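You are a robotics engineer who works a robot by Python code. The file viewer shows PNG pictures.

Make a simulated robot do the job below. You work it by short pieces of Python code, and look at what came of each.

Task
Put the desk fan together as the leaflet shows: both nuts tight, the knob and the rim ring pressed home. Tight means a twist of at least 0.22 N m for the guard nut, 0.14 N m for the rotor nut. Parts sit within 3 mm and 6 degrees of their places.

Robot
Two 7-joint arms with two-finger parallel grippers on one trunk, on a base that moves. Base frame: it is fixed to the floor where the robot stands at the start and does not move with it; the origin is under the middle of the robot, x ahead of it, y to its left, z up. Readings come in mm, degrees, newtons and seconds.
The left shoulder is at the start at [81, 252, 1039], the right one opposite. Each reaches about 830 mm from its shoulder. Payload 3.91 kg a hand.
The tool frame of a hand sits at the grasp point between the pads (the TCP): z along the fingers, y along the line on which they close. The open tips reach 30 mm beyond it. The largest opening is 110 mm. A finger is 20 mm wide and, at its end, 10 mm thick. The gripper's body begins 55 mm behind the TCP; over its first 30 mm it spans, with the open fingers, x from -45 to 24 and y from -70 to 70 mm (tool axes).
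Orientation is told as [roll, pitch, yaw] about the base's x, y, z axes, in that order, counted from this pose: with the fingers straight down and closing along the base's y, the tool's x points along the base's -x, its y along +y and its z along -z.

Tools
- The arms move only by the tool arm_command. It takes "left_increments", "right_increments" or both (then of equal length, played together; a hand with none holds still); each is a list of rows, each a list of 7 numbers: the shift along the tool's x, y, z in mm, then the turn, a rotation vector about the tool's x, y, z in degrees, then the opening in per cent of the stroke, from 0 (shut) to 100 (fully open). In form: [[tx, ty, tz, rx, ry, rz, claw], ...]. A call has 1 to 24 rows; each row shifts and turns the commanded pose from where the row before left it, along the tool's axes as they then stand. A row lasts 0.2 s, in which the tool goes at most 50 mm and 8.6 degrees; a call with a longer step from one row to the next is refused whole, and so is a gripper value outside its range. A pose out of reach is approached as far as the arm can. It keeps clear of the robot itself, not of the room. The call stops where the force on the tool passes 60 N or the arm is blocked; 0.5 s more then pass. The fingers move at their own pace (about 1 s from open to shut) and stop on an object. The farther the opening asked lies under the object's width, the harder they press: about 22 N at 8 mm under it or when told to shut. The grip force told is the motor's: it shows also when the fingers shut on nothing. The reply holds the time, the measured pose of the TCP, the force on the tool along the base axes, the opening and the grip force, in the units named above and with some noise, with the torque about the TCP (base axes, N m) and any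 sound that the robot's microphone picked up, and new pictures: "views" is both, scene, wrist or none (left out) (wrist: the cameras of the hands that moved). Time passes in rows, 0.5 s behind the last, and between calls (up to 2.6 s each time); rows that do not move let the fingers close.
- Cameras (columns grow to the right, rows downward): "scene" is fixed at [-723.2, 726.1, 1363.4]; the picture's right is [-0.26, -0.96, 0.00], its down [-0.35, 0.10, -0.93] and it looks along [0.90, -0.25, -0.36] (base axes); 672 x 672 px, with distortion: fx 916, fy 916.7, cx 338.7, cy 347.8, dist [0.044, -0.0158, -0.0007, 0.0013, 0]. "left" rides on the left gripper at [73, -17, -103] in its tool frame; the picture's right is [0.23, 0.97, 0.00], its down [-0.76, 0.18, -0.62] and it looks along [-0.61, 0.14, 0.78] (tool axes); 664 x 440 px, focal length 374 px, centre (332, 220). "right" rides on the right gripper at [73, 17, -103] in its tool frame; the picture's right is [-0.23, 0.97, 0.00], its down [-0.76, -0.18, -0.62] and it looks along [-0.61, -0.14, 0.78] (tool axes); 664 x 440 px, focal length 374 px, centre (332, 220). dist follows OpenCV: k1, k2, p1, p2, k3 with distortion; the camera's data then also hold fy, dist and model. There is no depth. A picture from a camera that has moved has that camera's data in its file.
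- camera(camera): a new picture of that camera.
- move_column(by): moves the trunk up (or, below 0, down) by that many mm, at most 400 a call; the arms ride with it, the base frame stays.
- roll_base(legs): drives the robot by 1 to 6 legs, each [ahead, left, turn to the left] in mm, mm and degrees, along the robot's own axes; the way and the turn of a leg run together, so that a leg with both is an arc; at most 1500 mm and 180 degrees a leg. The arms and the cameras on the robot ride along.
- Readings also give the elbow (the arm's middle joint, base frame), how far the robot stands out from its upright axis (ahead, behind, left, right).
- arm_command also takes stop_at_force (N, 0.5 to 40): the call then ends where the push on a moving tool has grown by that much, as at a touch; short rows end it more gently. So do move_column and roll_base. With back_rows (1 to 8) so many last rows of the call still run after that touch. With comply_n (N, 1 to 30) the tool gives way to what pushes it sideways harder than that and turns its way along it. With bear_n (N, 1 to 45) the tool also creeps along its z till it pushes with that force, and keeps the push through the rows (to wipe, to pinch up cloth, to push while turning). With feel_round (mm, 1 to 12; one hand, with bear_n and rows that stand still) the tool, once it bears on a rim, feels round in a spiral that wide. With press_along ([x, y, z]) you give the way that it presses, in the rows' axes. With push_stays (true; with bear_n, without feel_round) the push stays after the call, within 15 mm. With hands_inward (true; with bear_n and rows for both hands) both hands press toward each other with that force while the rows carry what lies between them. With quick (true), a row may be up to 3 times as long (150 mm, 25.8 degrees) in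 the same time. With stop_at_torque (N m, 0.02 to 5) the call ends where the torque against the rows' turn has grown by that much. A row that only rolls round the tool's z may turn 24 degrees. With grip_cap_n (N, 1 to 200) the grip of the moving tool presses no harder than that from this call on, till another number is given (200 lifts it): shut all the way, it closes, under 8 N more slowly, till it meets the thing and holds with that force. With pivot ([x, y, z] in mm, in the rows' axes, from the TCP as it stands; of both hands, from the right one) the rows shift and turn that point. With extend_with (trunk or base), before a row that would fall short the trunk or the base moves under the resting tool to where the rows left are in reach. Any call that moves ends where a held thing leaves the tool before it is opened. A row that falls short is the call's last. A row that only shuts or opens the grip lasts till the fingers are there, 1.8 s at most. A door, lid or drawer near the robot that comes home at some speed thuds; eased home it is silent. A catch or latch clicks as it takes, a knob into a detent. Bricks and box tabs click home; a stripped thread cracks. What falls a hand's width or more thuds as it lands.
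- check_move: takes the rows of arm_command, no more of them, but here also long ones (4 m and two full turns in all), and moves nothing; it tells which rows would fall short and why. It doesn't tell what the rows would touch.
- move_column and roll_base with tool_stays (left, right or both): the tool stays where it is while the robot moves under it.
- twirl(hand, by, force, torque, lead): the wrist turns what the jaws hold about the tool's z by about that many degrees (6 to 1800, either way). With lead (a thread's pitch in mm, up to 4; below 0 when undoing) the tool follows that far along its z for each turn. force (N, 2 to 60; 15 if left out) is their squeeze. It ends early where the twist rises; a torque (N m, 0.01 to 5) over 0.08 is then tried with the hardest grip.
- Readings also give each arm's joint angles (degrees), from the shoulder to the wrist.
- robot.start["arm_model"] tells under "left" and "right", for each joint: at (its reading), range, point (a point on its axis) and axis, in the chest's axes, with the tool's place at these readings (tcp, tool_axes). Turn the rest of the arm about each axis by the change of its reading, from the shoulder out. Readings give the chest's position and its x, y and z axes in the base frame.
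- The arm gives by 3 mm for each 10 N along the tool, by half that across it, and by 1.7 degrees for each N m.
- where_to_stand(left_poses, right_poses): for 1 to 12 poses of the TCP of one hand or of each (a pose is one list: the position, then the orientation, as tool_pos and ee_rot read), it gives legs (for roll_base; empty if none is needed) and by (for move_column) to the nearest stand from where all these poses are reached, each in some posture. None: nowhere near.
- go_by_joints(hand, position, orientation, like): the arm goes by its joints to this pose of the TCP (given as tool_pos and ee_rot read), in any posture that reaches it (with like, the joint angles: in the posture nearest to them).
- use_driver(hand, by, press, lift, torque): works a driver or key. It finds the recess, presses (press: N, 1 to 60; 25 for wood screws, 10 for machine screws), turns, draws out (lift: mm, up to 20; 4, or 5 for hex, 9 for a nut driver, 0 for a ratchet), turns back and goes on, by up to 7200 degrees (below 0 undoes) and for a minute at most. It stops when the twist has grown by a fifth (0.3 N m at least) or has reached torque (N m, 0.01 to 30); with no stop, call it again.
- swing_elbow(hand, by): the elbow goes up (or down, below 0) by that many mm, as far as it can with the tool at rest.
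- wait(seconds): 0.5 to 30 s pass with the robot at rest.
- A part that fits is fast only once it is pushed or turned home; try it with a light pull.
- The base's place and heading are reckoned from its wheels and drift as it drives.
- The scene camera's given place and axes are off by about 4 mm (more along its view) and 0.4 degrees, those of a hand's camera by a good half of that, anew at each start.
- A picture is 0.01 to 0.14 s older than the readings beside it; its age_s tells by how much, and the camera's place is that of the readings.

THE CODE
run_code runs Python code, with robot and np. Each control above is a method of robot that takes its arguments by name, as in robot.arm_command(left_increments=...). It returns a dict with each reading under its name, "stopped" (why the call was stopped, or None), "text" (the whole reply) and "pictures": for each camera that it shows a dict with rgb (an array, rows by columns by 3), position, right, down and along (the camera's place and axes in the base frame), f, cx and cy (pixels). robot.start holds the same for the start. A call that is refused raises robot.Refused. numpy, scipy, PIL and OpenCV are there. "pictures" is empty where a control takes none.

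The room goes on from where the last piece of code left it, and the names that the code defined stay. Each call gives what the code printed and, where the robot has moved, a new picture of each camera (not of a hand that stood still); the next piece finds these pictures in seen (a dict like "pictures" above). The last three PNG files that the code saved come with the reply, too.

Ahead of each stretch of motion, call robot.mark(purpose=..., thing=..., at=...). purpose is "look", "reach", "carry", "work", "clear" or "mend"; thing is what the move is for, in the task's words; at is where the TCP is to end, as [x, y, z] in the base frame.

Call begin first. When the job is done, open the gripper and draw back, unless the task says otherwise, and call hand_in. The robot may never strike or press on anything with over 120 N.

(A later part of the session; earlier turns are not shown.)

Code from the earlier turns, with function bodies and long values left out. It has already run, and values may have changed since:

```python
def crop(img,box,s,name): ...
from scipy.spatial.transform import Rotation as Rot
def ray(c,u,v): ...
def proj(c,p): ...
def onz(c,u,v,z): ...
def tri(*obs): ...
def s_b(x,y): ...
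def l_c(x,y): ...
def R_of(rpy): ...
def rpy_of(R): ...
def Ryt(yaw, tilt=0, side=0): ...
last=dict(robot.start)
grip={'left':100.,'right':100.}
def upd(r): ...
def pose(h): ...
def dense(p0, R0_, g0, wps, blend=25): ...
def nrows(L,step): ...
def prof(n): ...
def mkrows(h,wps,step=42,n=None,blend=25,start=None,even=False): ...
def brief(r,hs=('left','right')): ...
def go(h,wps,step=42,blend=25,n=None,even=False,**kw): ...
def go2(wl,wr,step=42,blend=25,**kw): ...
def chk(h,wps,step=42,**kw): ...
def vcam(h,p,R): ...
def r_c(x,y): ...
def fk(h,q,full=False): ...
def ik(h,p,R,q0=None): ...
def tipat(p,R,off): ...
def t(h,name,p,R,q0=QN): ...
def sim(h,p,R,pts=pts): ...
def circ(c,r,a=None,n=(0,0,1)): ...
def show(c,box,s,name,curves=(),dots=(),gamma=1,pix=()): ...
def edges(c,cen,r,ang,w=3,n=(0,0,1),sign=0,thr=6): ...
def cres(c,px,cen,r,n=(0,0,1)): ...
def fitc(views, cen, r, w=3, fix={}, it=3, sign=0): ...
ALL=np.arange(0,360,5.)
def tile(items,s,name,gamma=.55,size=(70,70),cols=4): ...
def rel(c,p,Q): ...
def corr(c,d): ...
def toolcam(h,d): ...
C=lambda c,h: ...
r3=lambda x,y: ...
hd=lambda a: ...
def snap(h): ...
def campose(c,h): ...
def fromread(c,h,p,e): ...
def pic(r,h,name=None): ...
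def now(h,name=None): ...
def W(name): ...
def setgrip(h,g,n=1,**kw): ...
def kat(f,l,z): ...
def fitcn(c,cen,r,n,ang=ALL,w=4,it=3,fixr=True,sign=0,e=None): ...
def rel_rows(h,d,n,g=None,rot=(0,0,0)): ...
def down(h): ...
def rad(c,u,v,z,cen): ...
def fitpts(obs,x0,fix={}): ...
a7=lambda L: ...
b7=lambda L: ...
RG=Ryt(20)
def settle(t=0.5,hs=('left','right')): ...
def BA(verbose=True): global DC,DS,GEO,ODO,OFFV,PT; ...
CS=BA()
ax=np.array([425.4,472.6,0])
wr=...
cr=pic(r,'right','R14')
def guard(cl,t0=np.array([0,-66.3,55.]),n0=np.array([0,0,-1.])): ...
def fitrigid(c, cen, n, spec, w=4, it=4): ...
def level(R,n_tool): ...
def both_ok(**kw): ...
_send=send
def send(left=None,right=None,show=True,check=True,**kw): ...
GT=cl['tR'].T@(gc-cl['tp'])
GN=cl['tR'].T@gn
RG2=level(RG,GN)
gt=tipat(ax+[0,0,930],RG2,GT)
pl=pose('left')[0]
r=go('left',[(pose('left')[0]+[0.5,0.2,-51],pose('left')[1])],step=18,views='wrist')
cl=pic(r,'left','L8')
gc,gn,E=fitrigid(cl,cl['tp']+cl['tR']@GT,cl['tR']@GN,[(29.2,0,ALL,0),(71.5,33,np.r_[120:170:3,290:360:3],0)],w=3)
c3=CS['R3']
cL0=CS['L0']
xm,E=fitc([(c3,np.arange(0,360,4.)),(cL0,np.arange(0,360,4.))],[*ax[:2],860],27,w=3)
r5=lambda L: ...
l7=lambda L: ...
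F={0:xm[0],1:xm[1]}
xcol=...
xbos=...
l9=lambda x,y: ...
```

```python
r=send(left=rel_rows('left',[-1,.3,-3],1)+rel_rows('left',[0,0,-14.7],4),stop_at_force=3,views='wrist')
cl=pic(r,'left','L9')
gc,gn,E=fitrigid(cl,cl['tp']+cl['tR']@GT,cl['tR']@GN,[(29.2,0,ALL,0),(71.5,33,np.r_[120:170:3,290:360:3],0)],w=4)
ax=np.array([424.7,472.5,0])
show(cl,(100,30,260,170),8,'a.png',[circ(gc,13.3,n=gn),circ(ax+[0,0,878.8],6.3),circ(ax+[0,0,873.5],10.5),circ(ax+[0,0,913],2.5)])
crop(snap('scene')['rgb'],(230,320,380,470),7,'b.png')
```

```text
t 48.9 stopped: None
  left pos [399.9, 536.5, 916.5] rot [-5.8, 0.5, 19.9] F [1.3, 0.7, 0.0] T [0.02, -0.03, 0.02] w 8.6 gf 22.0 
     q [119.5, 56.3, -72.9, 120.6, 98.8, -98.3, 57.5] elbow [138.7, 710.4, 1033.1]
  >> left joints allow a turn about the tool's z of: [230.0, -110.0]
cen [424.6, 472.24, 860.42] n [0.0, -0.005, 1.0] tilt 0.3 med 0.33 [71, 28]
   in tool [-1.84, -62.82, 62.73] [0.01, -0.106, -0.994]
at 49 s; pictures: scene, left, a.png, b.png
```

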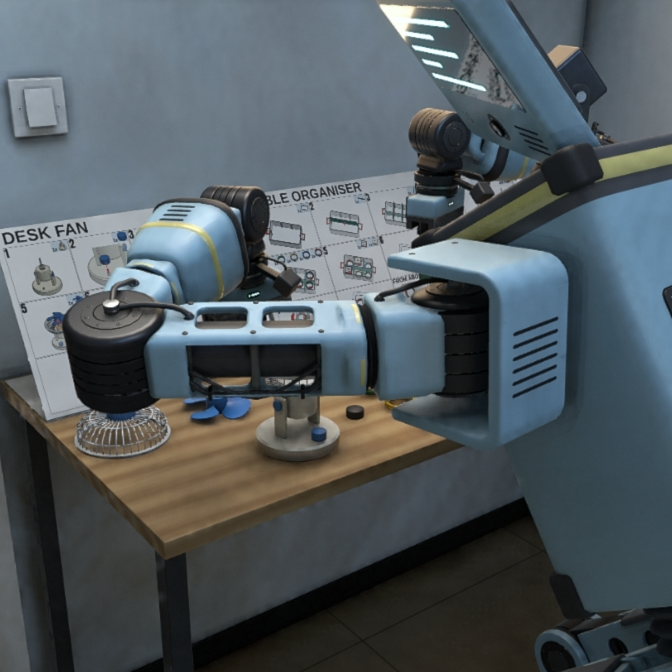

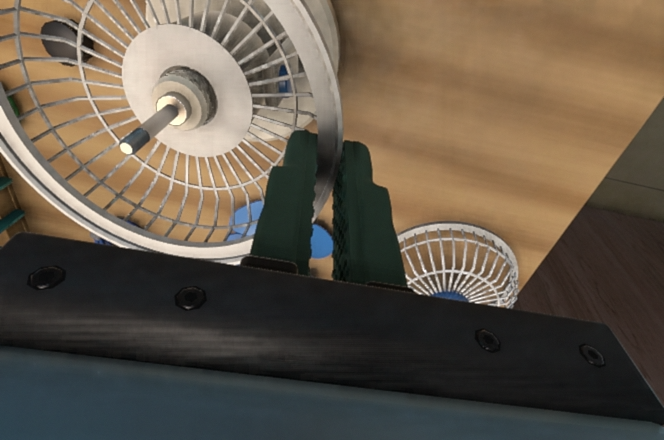

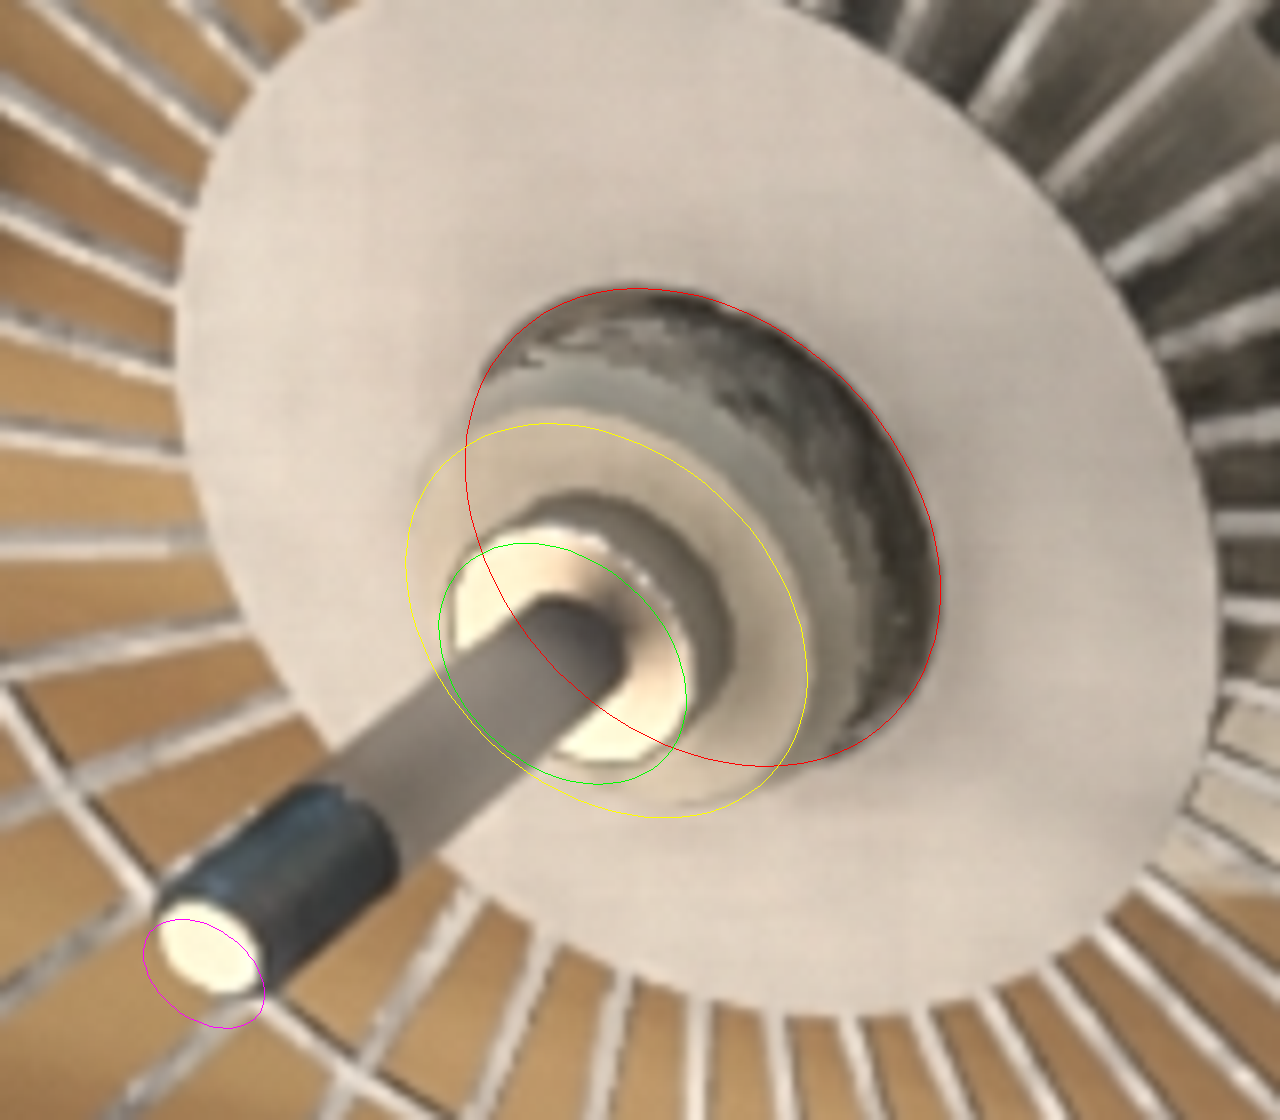

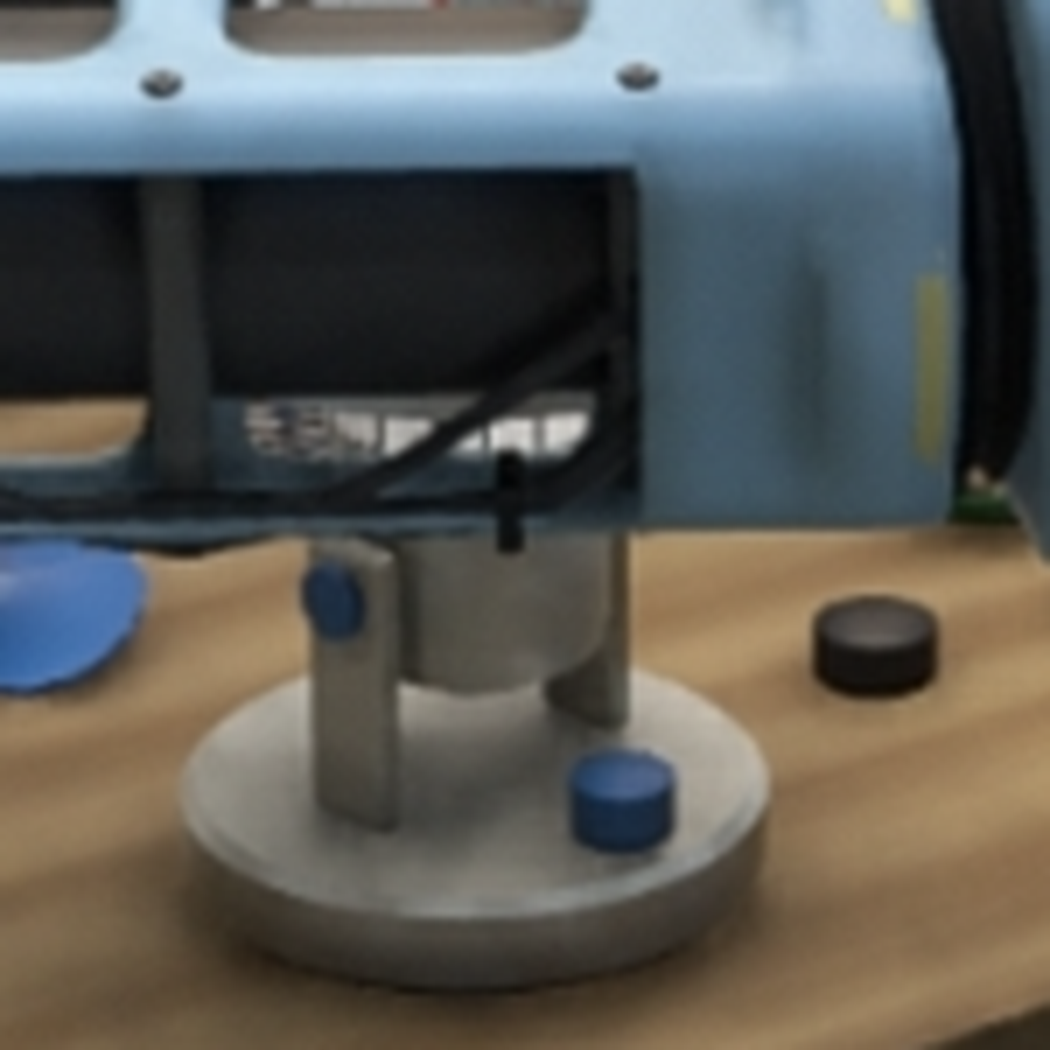

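```python
pl,Rl=pose('left')
robot.mark(purpose="clear",thing="rear guard",at=[505,665,945])
setgrip('left',22,show=False)
go('left',[(pl-Rl[:,2]*32,Rl,22),([440,610,960],RG,34),([505,665,945],RG,42)],step=34,blend=15)
cl=now('left','L10')
RF=Ryt(85)
robot.mark(purpose="carry",thing="guard nut",at=[424.7,472.5,905])
r=go('right',[(ax+[15,-25,975],RF),(ax+[0,0,960],RF)],views='wrist')
cr=pic(r,'right','R15')
gc,gn,E=fitrigid(cr,ax+[0,0,862],(0,0,1),[(71.5,33,np.r_[150:390:3],0),(62,29.4,np.r_[150:390:3],0)],w=5)
show(cr,(150,0,520,260),3.6,'a.png',[circ(gc,29.2,n=gn),circ(gc+33*gn,71.5,n=gn),circ(gc+29.4*gn,62,n=gn),circ(ax+[0,0,873.5],10.5),circ(ax+[0,0,913],2.5)])
```

```text
t 51.5 stopped: None
  left pos [506.4, 665.2, 945.5] rot [0.0, 0.0, 19.8] F [-0.2, 0.3, -0.3] T [0.0, -0.01, 0.02] w 45.8 gf 0.0 
     q [126.6, 44.2, -79.0, 81.9, 90.4, -103.4, 30.1] elbow [207.0, 691.6, 1067.0]
  >> left joints allow a turn about the tool's z of: [200.0, -140.0]
Traceback (most recent call last):
  File "code48", line 9, in <module>
    r=go('right',[(ax+[15,-25,975],RF),(ax+[0,0,960],RF)],views='wrist')
  File "code4", line 57, in go
    return send(**{h:rows},**kw)
  File "code44", line 13, in send
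    if check and max(np.abs(np.array(x)[:,:6]).sum() for x in a.values())>25: both_ok(**a)
                                                                              ~~~~~~~^^^^^
  File "code44", line 7, in both_ok
    if 'every row is in reach' not in t_: raise Exception(t_)
                                          ^^^^^^^^^^^^^^^^^^^
Exception: right hand would fall short: row 9, 10 (row 9: the arm would meet the robot's body; short by 18.0 mm and 1.0 degrees; the last pose is in reach with the trunk moved by 100.0 mm; with extend_with the robot looks for a place from which the rows are in reach)
at 52 s; pictures: scene, left
```

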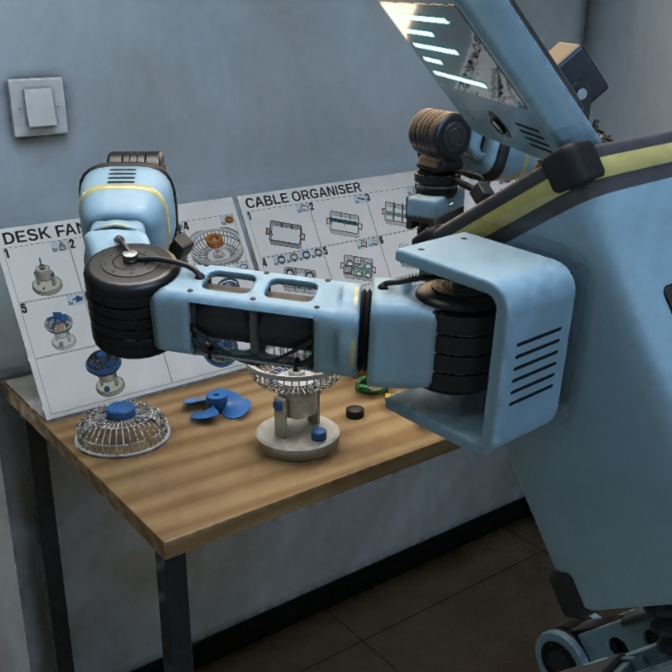

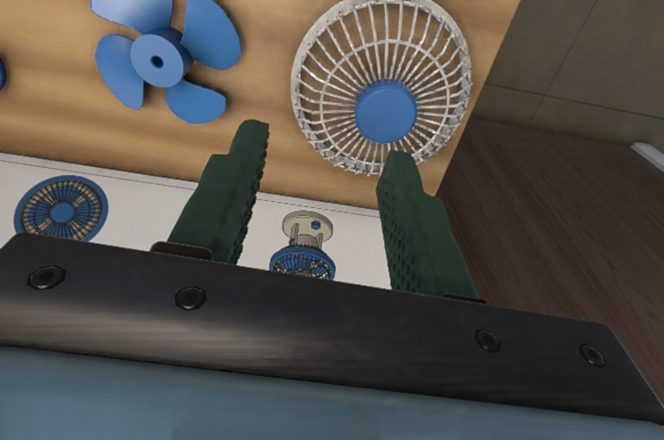

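```python
rp=[[425,472,975,0,0,85],[425,472,895,0,0,85],[425,472,895,0,0,0],[492,369,792,0,0,60],[425,472,990,0,0,60]]
lp=[[567,570,805,0,0,20],[425,472,990,0,0,20],[507,714,825,0,0,20]]
print(robot.where_to_stand(left_poses=lp,right_poses=rp)['text'])
print(robot.where_to_stand(left_poses=lp,right_poses=rp+[[830,-215,795,0,0,70]])['text'])
print(last['chest position'],last['trunk travel left (down, up)'])
```

```text
legs: [[75.0, 75.0, 0.0]]
by: 0.0
legs: [[75.0, 0.0, 0.0]]
by: 100.0
[177.1, 153.3, 1053.9] [-302.0, 213.0]
at 52 s; pictures: scene
```

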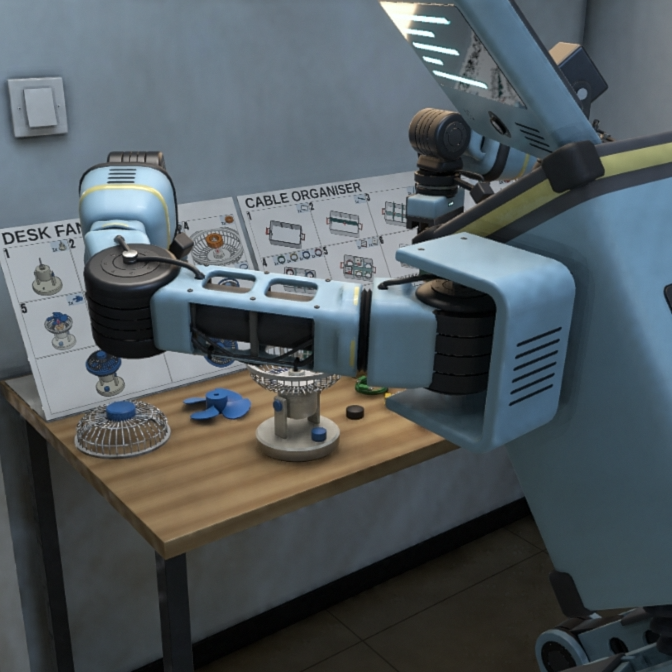

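```python
robot.mark(purpose="carry",thing="guard nut",at=[424.7,472.5,905])
r=upd(robot.move_column(by=100,tool_stays='both')); brief(r); print(r['chest position'],r['chest axes'],r['trunk travel left (down, up)'])
chk('right',[(ax+[15,-25,975],RF),(ax+[0,0,960],RF),(ax+[0,0,895],RF),(ax+[0,0,895],Ryt(0))])
for h,n_,p in(('left','rotor',[567,570,805]),('left','fg',[507,714,825]),('right','black',[492,369,792]),('right','ring',[830,-215,795]),('right','fan',[425,472,960])):
    t(h,n_,p,Ryt(20 if h=='left' else 60))
```

```text
t 53.7 stopped: None
  left pos [505.5, 665.9, 944.1] rot [0.1, -0.1, 19.9] F [-0.4, -0.6, -0.4] T [-0.03, 0.01, 0.01] w 45.8 gf 0.0 
     q [114.4, 43.4, -86.2, 79.5, 87.7, -91.7, 28.2] elbow [196.6, 679.7, 1126.1]
  right pos [575.5, 221.3, 976.9] rot [0.3, -0.2, 44.8] F [0.8, -0.7, 0.2] T [-0.03, 0.0, -0.03] w 40.7 gf 21.8 
     q [119.6, 35.1, -87.6, 112.9, 93.5, -92.5, 60.7] elbow [626.8, -81.1, 1151.0]
[161.8, 143.5, 1144.1] [[0.7897, 0.4149, -0.4519], [-0.4651, 0.8853, 0.0], [0.4001, 0.2102, 0.892]] [-402.0, 113.0]
24 rows: every row is in reach
left rotor [107.7  26.3 -99.8  69.4  87.  -74.1  36.4] 0.0 elbow [ 275.5  624.8 1080.5]
left fg [109.1  39.9 -98.6  64.5  90.4 -75.1  17.3] 0.0 elbow [ 211.7  669.9 1093.6]
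right black [ 106.8    3.9 -104.6   86.9   80.5  -74.4   53.4] 0.0 elbow [ 581.7   86.9 1069.4]
right ring [ 106.7   71.2 -104.9   64.2   98.1  -66.5  -40.6] 0.0 elbow [ 553.  -281.1 1103.7]
right fan [119.  -15.3 -89.7  70.   92.  -90.4  53. ] 0.0 elbow [ 517.5  177.6 1146.7]
at 54 s; pictures: scene
```

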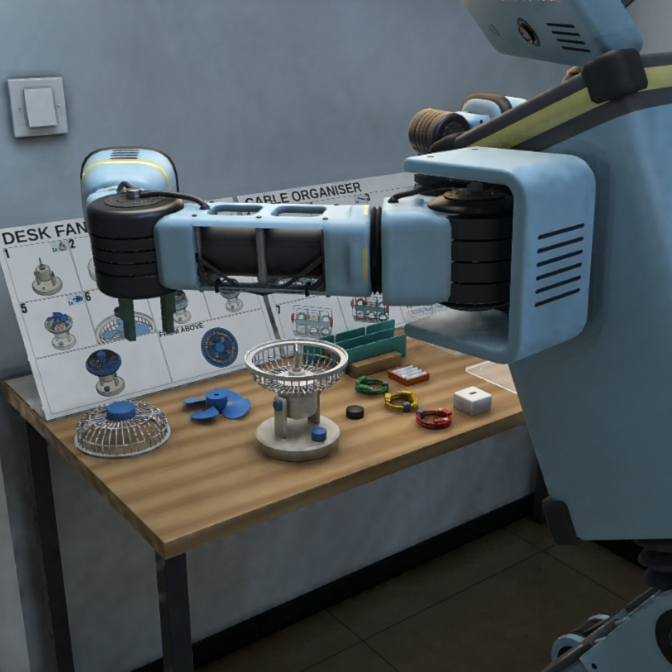

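```python
Sg=snap('scene')
r=go('right',[(ax+[15,-25,972],RF),(ax+[0,0,960],RF)],views='wrist')
cr=pic(r,'right','R15')
gc,gn,E=fitrigid(cr,ax+[0,0,862],(0,0,1),[(71.5,33,np.r_[150:390:3],0),(62,29.4,np.r_[150:390:3],0)],w=5)
show(cr,(150,0,520,260),3.6,'a.png',[circ(gc,29.2,n=gn),circ(gc+33*gn,71.5,n=gn),circ(gc+29.4*gn,62,n=gn),circ(ax+[0,0,873.5],10.5),circ(ax+[0,0,913],2.5)])
crop(snap('scene')['rgb'],(230,290,380,470),6,'b.png')
```

```text
t 56.1 stopped: None
  right pos [424.1, 469.8, 959.4] rot [-0.1, 0.3, 85.3] F [-0.4, -0.3, -0.1] T [0.02, -0.01, 0.01] w 40.7 gf 21.1 
     q [117.5, -15.2, -88.7, 70.6, 90.3, -91.6, 28.3] elbow [517.3, 179.5, 1139.4]
  >> right joints allow a turn about the tool's z of: [140.0, -200.0]
cen [425.19, 472.88, 863.45] n [-0.0, -0.007, 1.0] tilt 0.4 med 0.18 [49, 58]
   in tool [-3.66, -0.66, 95.93] [0.012, -0.002, -1.0]
at 56 s; pictures: scene, right, a.png, b.png
```

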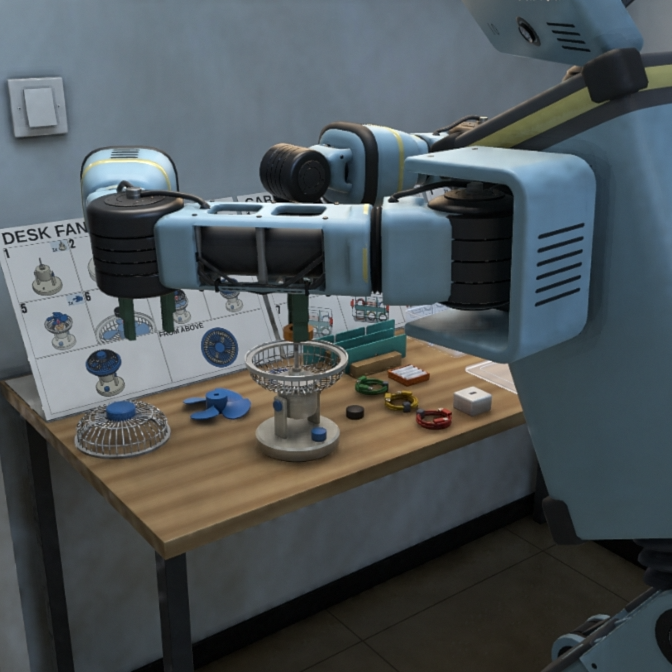

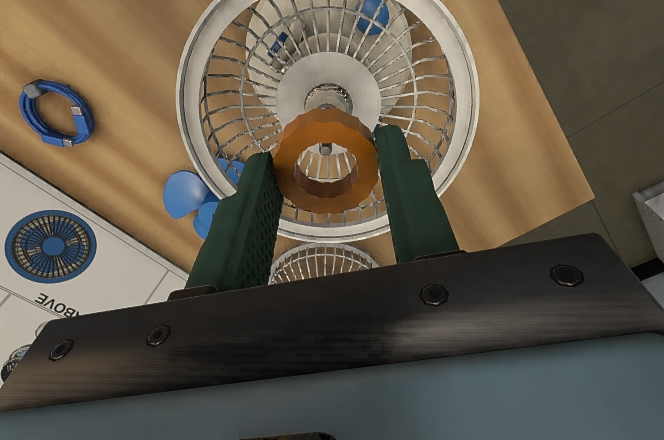

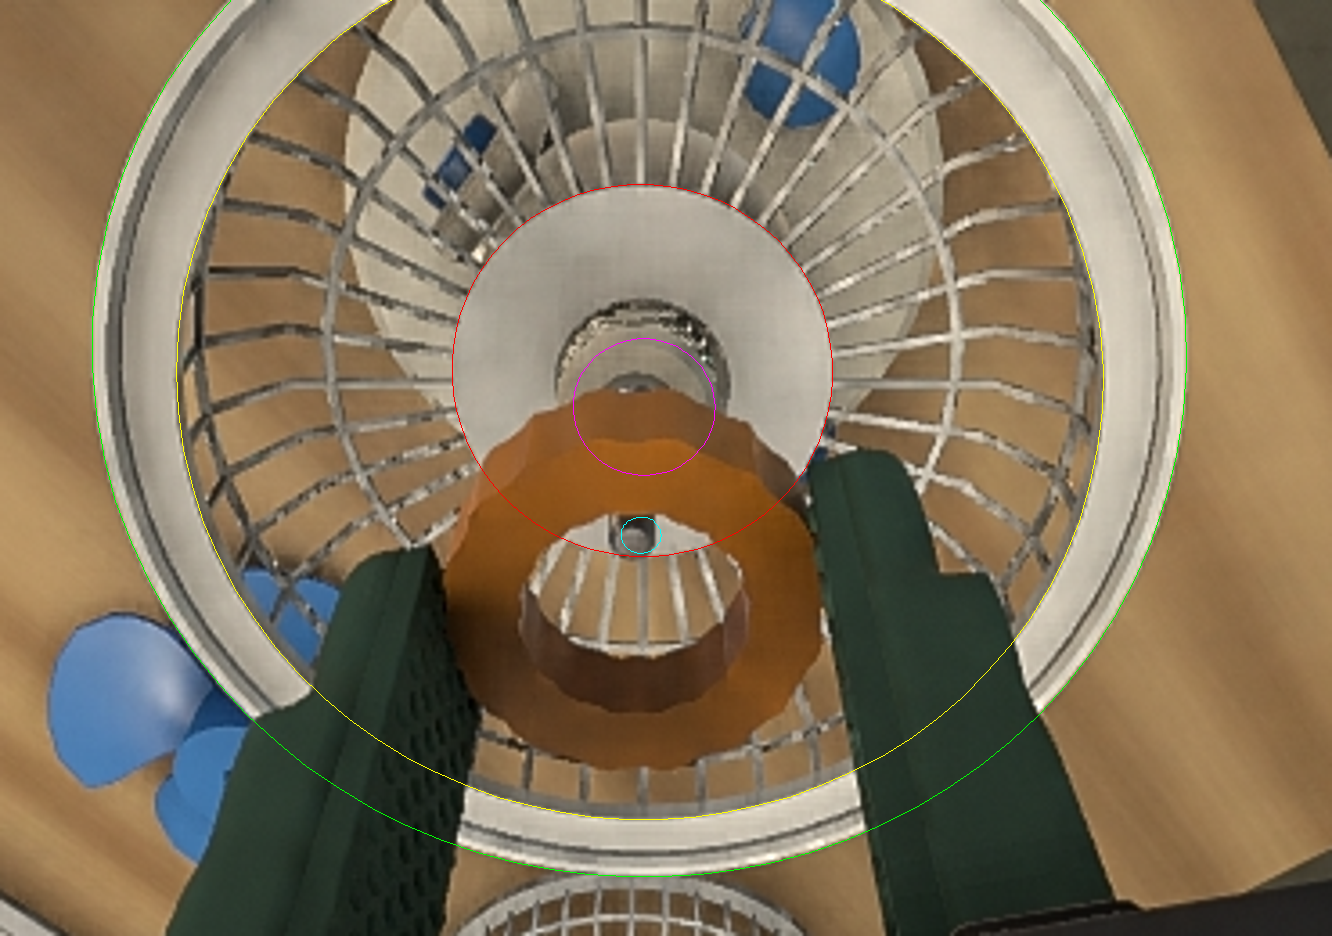

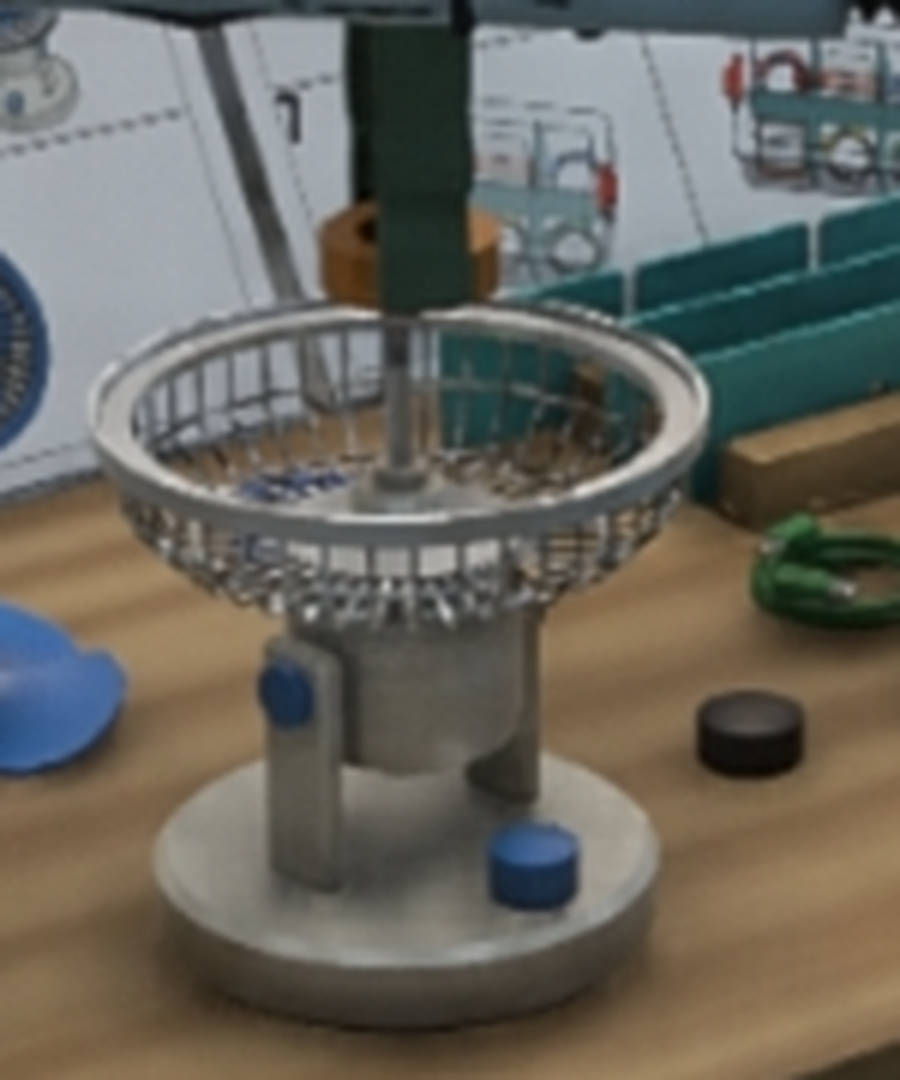

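```python
r=go('right',[([425.3,472.6,945],RF),([425.3,472.6,913.5],RF)],step=16,blend=10,views='wrist')
cr=pic(r,'right','R16')
def guardfit(c,z=862,w=5,a=np.r_[0:360:3]):
    return fitrigid(c,ax+[0,0,z],(0,0,1),[(71.5,33,a,-1),(62,29.4,a,1)],w=w)
gc,gn,E=guardfit(cr)
nc,nn_,E2=fitrigid(cr,cr['tp']+cr['tR']@np.array([-.2,-.3,21.8]),(0,0,1),[(20.74,0,ALL,0),(12.48,0,ALL,0)],w=3)
show(cr,(230,60,430,250),6,'a.png',[circ(gc,29.2,n=gn),circ(gc+11.5*gn,10.5),circ(gc+16.8*gn,6.3),circ(gc+51*gn,2.5),circ(nc,20.74,n=nn_),circ(nc,12.48,n=nn_)],gamma=.8)
crop(snap('scene')['rgb'],(230,290,380,470),6,'b.png')
```

```text
t 57.3 stopped: None
  right pos [424.7, 473.9, 913.0] rot [-0.2, -0.2, 84.7] F [0.9, 0.3, -0.7] T [-0.03, 0.05, -0.02] w 40.7 gf 22.5 
     q [113.9, -15.5, -92.6, 69.9, 87.7, -87.2, 28.4] elbow [516.6, 177.9, 1121.3]
  >> right joints allow a turn about the tool's z of: [140.0, -200.0]
cen [424.55, 474.23, 861.44] n [-0.001, -0.008, 1.0] tilt 0.4 med 0.33 [62, 74]
   in tool [-0.14, 0.36, 51.56] [0.004, -0.004, -1.0]
cen [425.14, 474.47, 890.5] n [-0.026, -0.022, 0.999] tilt 2.0 med 0.49 [67, 68]
   in tool [-0.53, -0.3, 22.5] [0.021, 0.021, -1.0]
at 57 s; pictures: scene, right, a.png, b.png
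```

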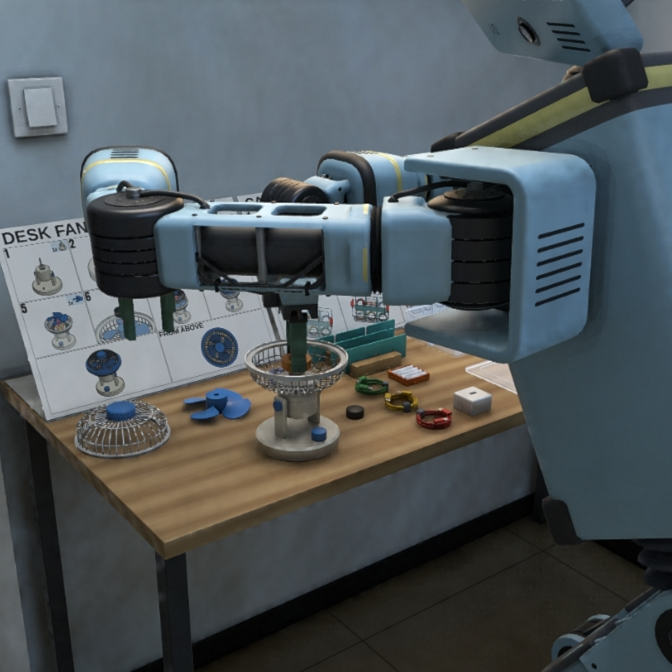

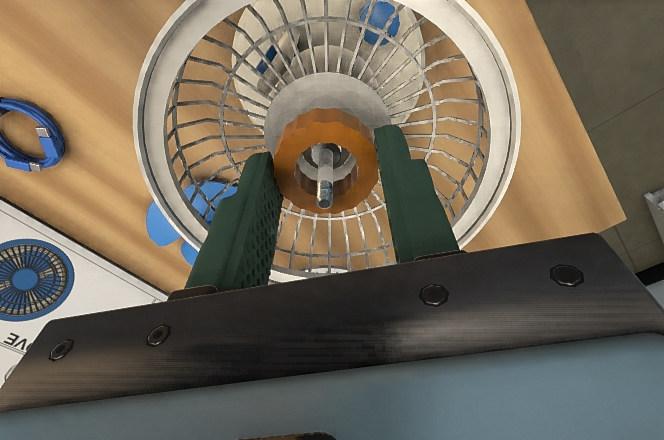

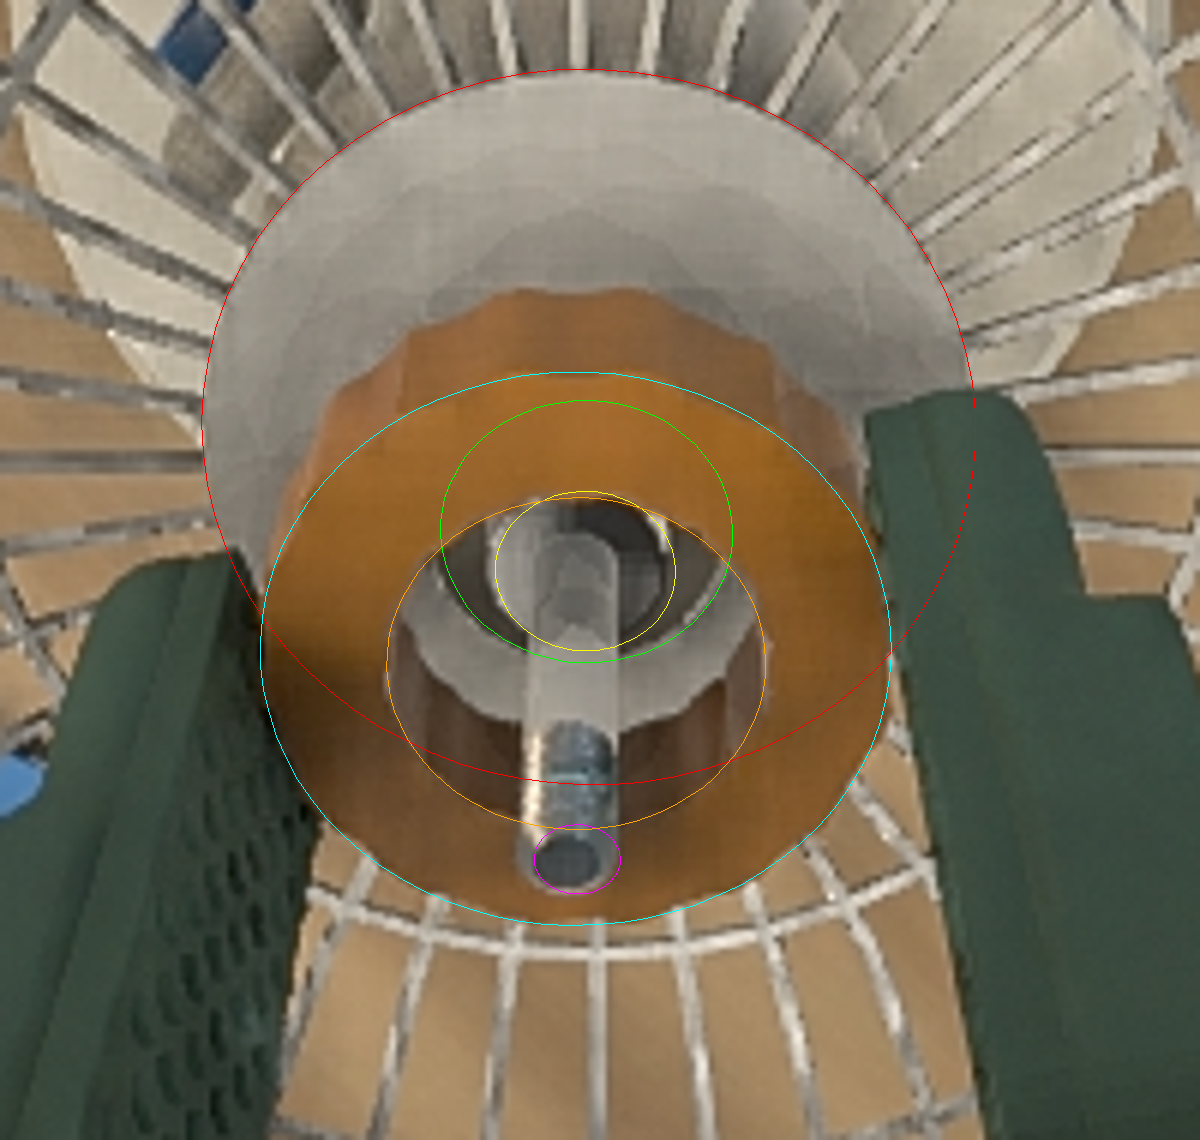

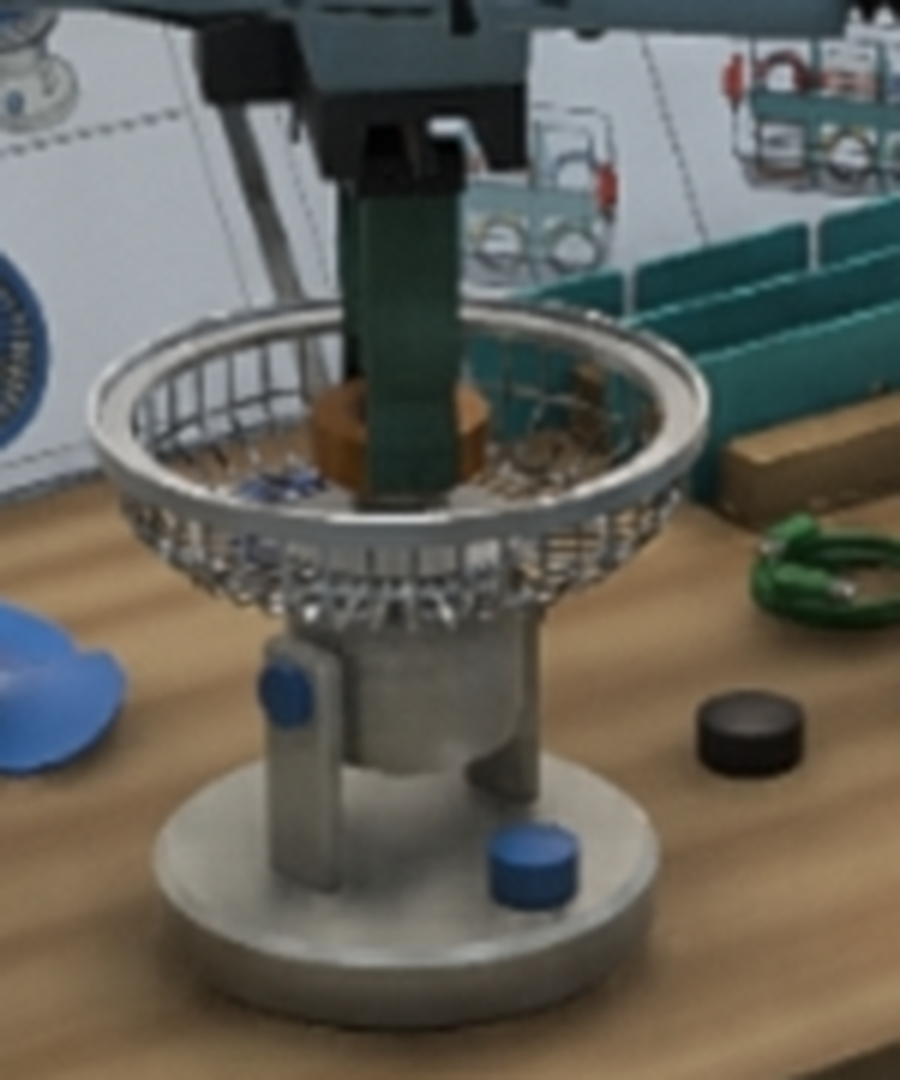

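```python
robot.mark(purpose="work",thing="guard nut",at=[424.7,473.9,897])
r=send(right=rel_rows('right',[0,0,-16],8),stop_at_force=4,views='wrist')
cr=pic(r,'right','R17')
def nutgap(cr):
    gc,gn,E=guardfit(cr)
    nc,nn_,E2=fitrigid(cr,cr['tp']+cr['tR']@np.array([-.2,-.3,22.3]),(0,0,1),[(20.74,0,ALL,0),(12.48,0,ALL,0)],w=4)
    print('nut top over plate',nc[2]-gc[2])
    show(cr,(230,60,430,250),6,'a.png',[circ(gc,29.2,n=gn),circ(gc+11.5*gn,10.5),circ(gc+16.8*gn,6.3),circ(gc+51*gn,2.5),circ(nc,20.74,n=nn_),circ(nc,12.48,n=nn_)],gamma=.8)
    crop(snap('scene')['rgb'],(230,290,380,470),6,'b.png')
nutgap(cr)
```

```text
t 59.4 stopped: stopped in row 8 (right hand): the force on the tool changed by as much as was asked; the commanded pose now lies on the row's line, as far along as the tool got
  right pos [424.3, 472.9, 902.5] rot [0.2, -0.3, 84.9] F [0.2, -1.3, -0.4] T [-0.01, -0.01, -0.01] w 40.3 gf 22.1 
     q [112.7, -15.4, -93.1, 69.6, 86.9, -86.5, 28.1] elbow [515.1, 178.7, 1113.0]
  >> right joints allow a turn about the tool's z of: [140.0, -200.0] | stopped in row 8 (right hand): the force on the tool changed by as much as was asked; the commanded pose now lies on the row's line, as far along as the tool got
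cen [423.68, 473.33, 861.28] n [0.003, -0.003, 1.0] tilt 0.3 med 0.33 [62, 73]
   in tool [-0.15, 0.51, 41.23] [-0.002, 0.0, -1.0]
cen [424.66, 473.74, 879.54] n [-0.013, -0.017, 1.0] tilt 1.2 med 0.41 [68, 69]
   in tool [-0.75, -0.36, 22.96] [0.013, 0.015, -1.0]
nut top over plate 18.26539993949359
at 59 s; pictures: scene, right, a.png, b.png
```

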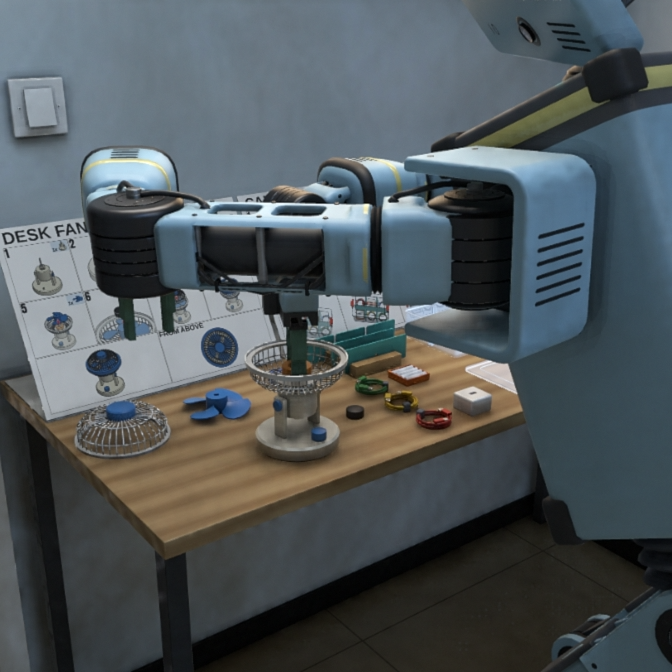

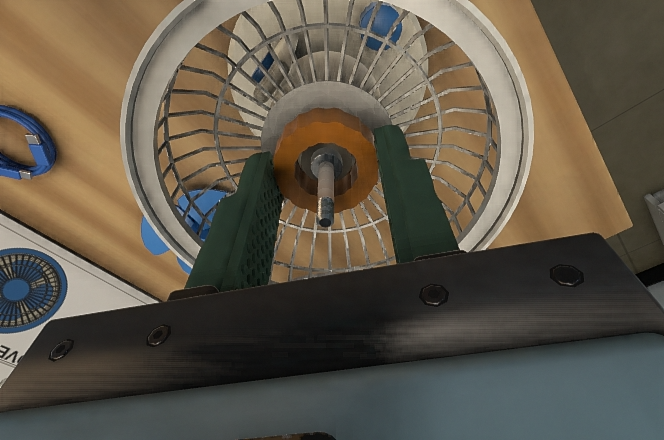

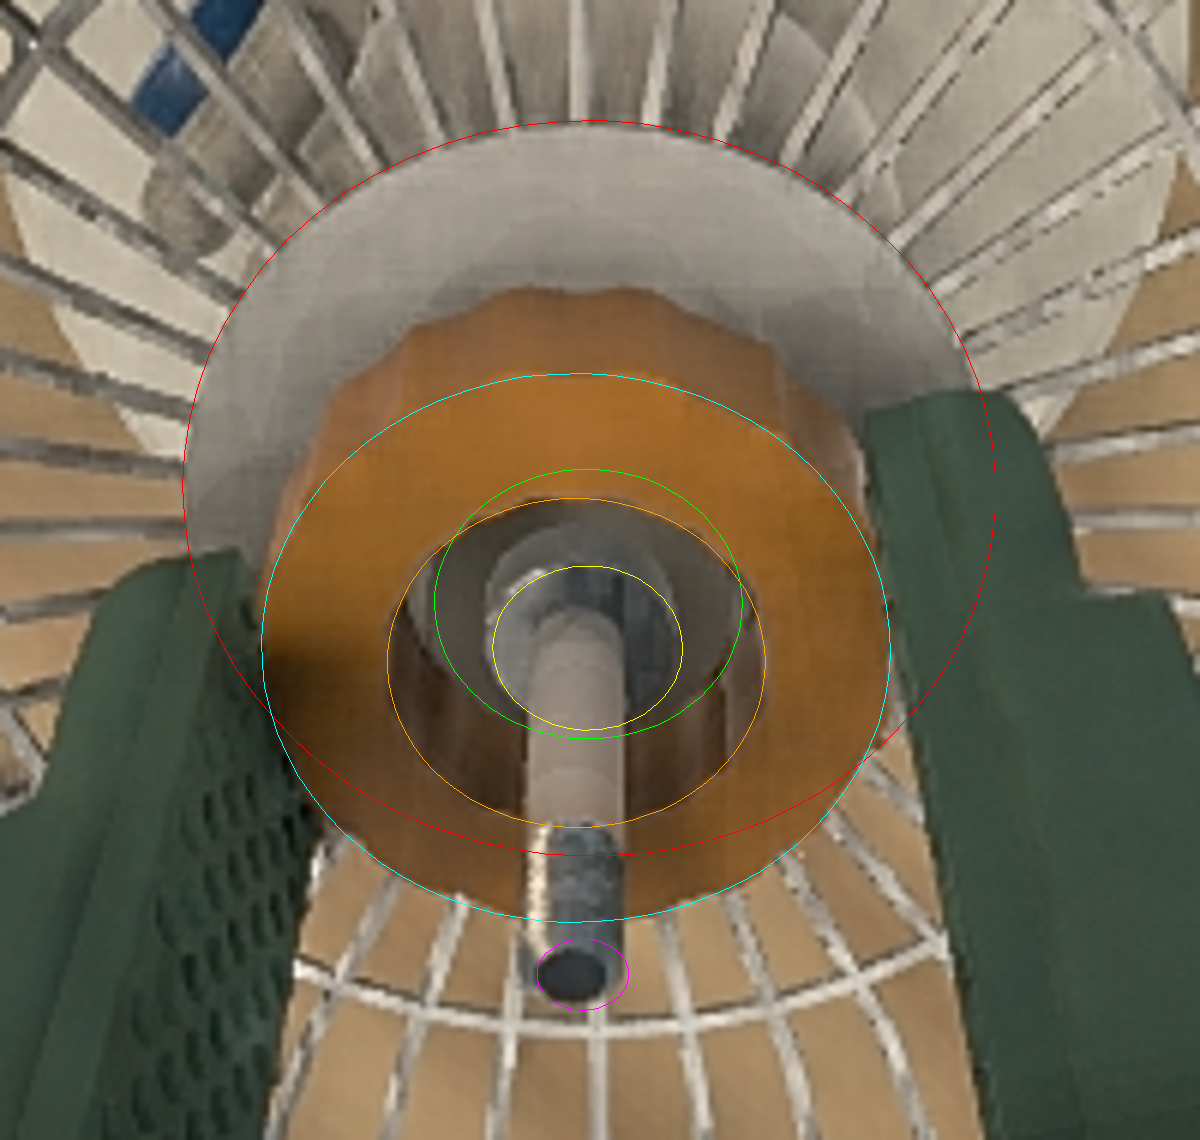

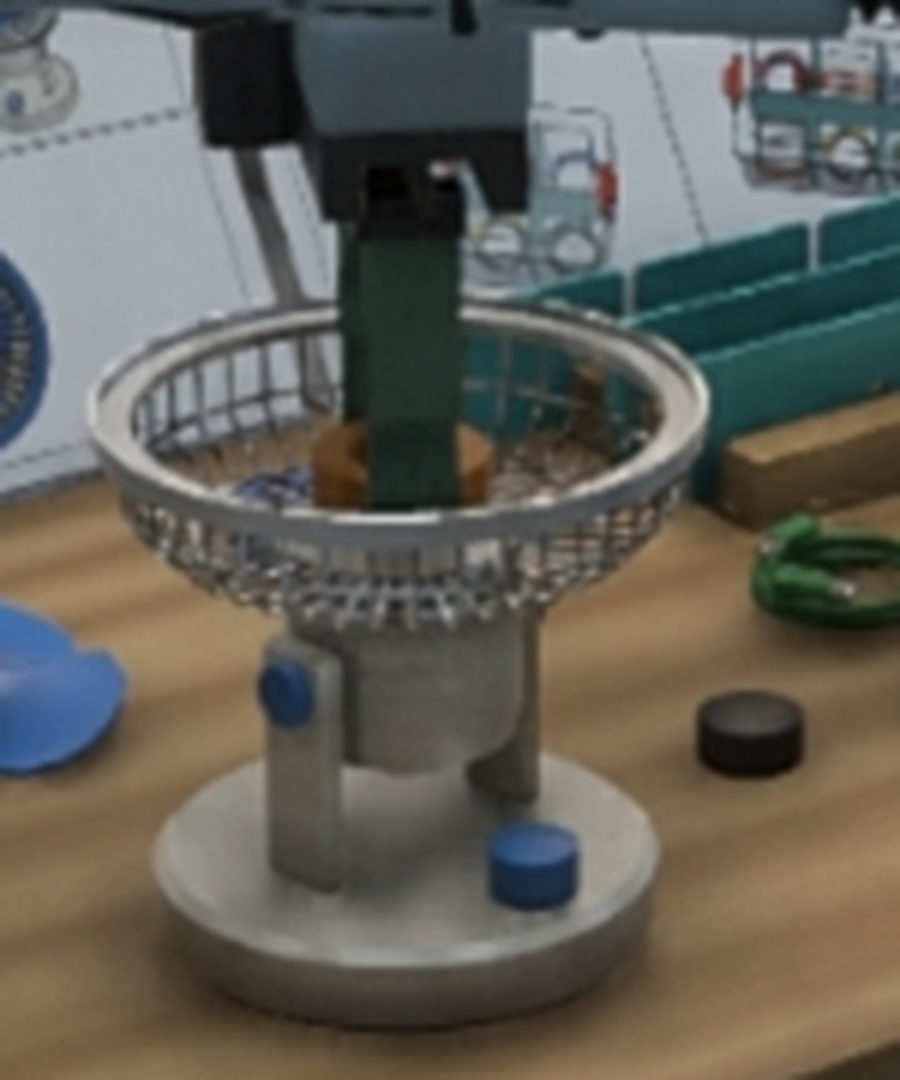

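```python
r=upd(robot.twirl(hand='right',by=360,lead=2.0,force=18,torque=0.3)); brief(r,['right'])
grip['right']=r['right_gripper_width']/1.1
cr=now('right','R18'); nutgap(cr)
```

```text
t 85.4 stopped: None
  right pos [424.6, 474.6, 899.6] rot [0.0, -0.2, 85.0] F [-0.6, 0.2, 0.3] T [-0.02, 0.0, -0.01] w 61.6 gf 0.1 
     q [96.0, -17.5, -73.5, 69.3, 62.6, -102.9, 23.4] elbow [492.2, 174.9, 1035.7]
  >> fingers rolled: 360.0 | strokes: 4
cen [424.48, 474.91, 860.33] n [-0.0, -0.002, 1.0] tilt 0.1 med 0.29 [56, 61]
   in tool [-0.16, 0.15, 39.27] [-0.002, -0.0, -1.0]
cen [425.07, 474.56, 877.75] n [-0.015, 0.002, 1.0] tilt 0.9 med 0.4 [67, 62]
   in tool [0.08, -0.47, 21.85] [-0.004, 0.015, -1.0]
nut top over plate 17.42434017131484
at 85 s; pictures: scene, right, a.png, b.png
```

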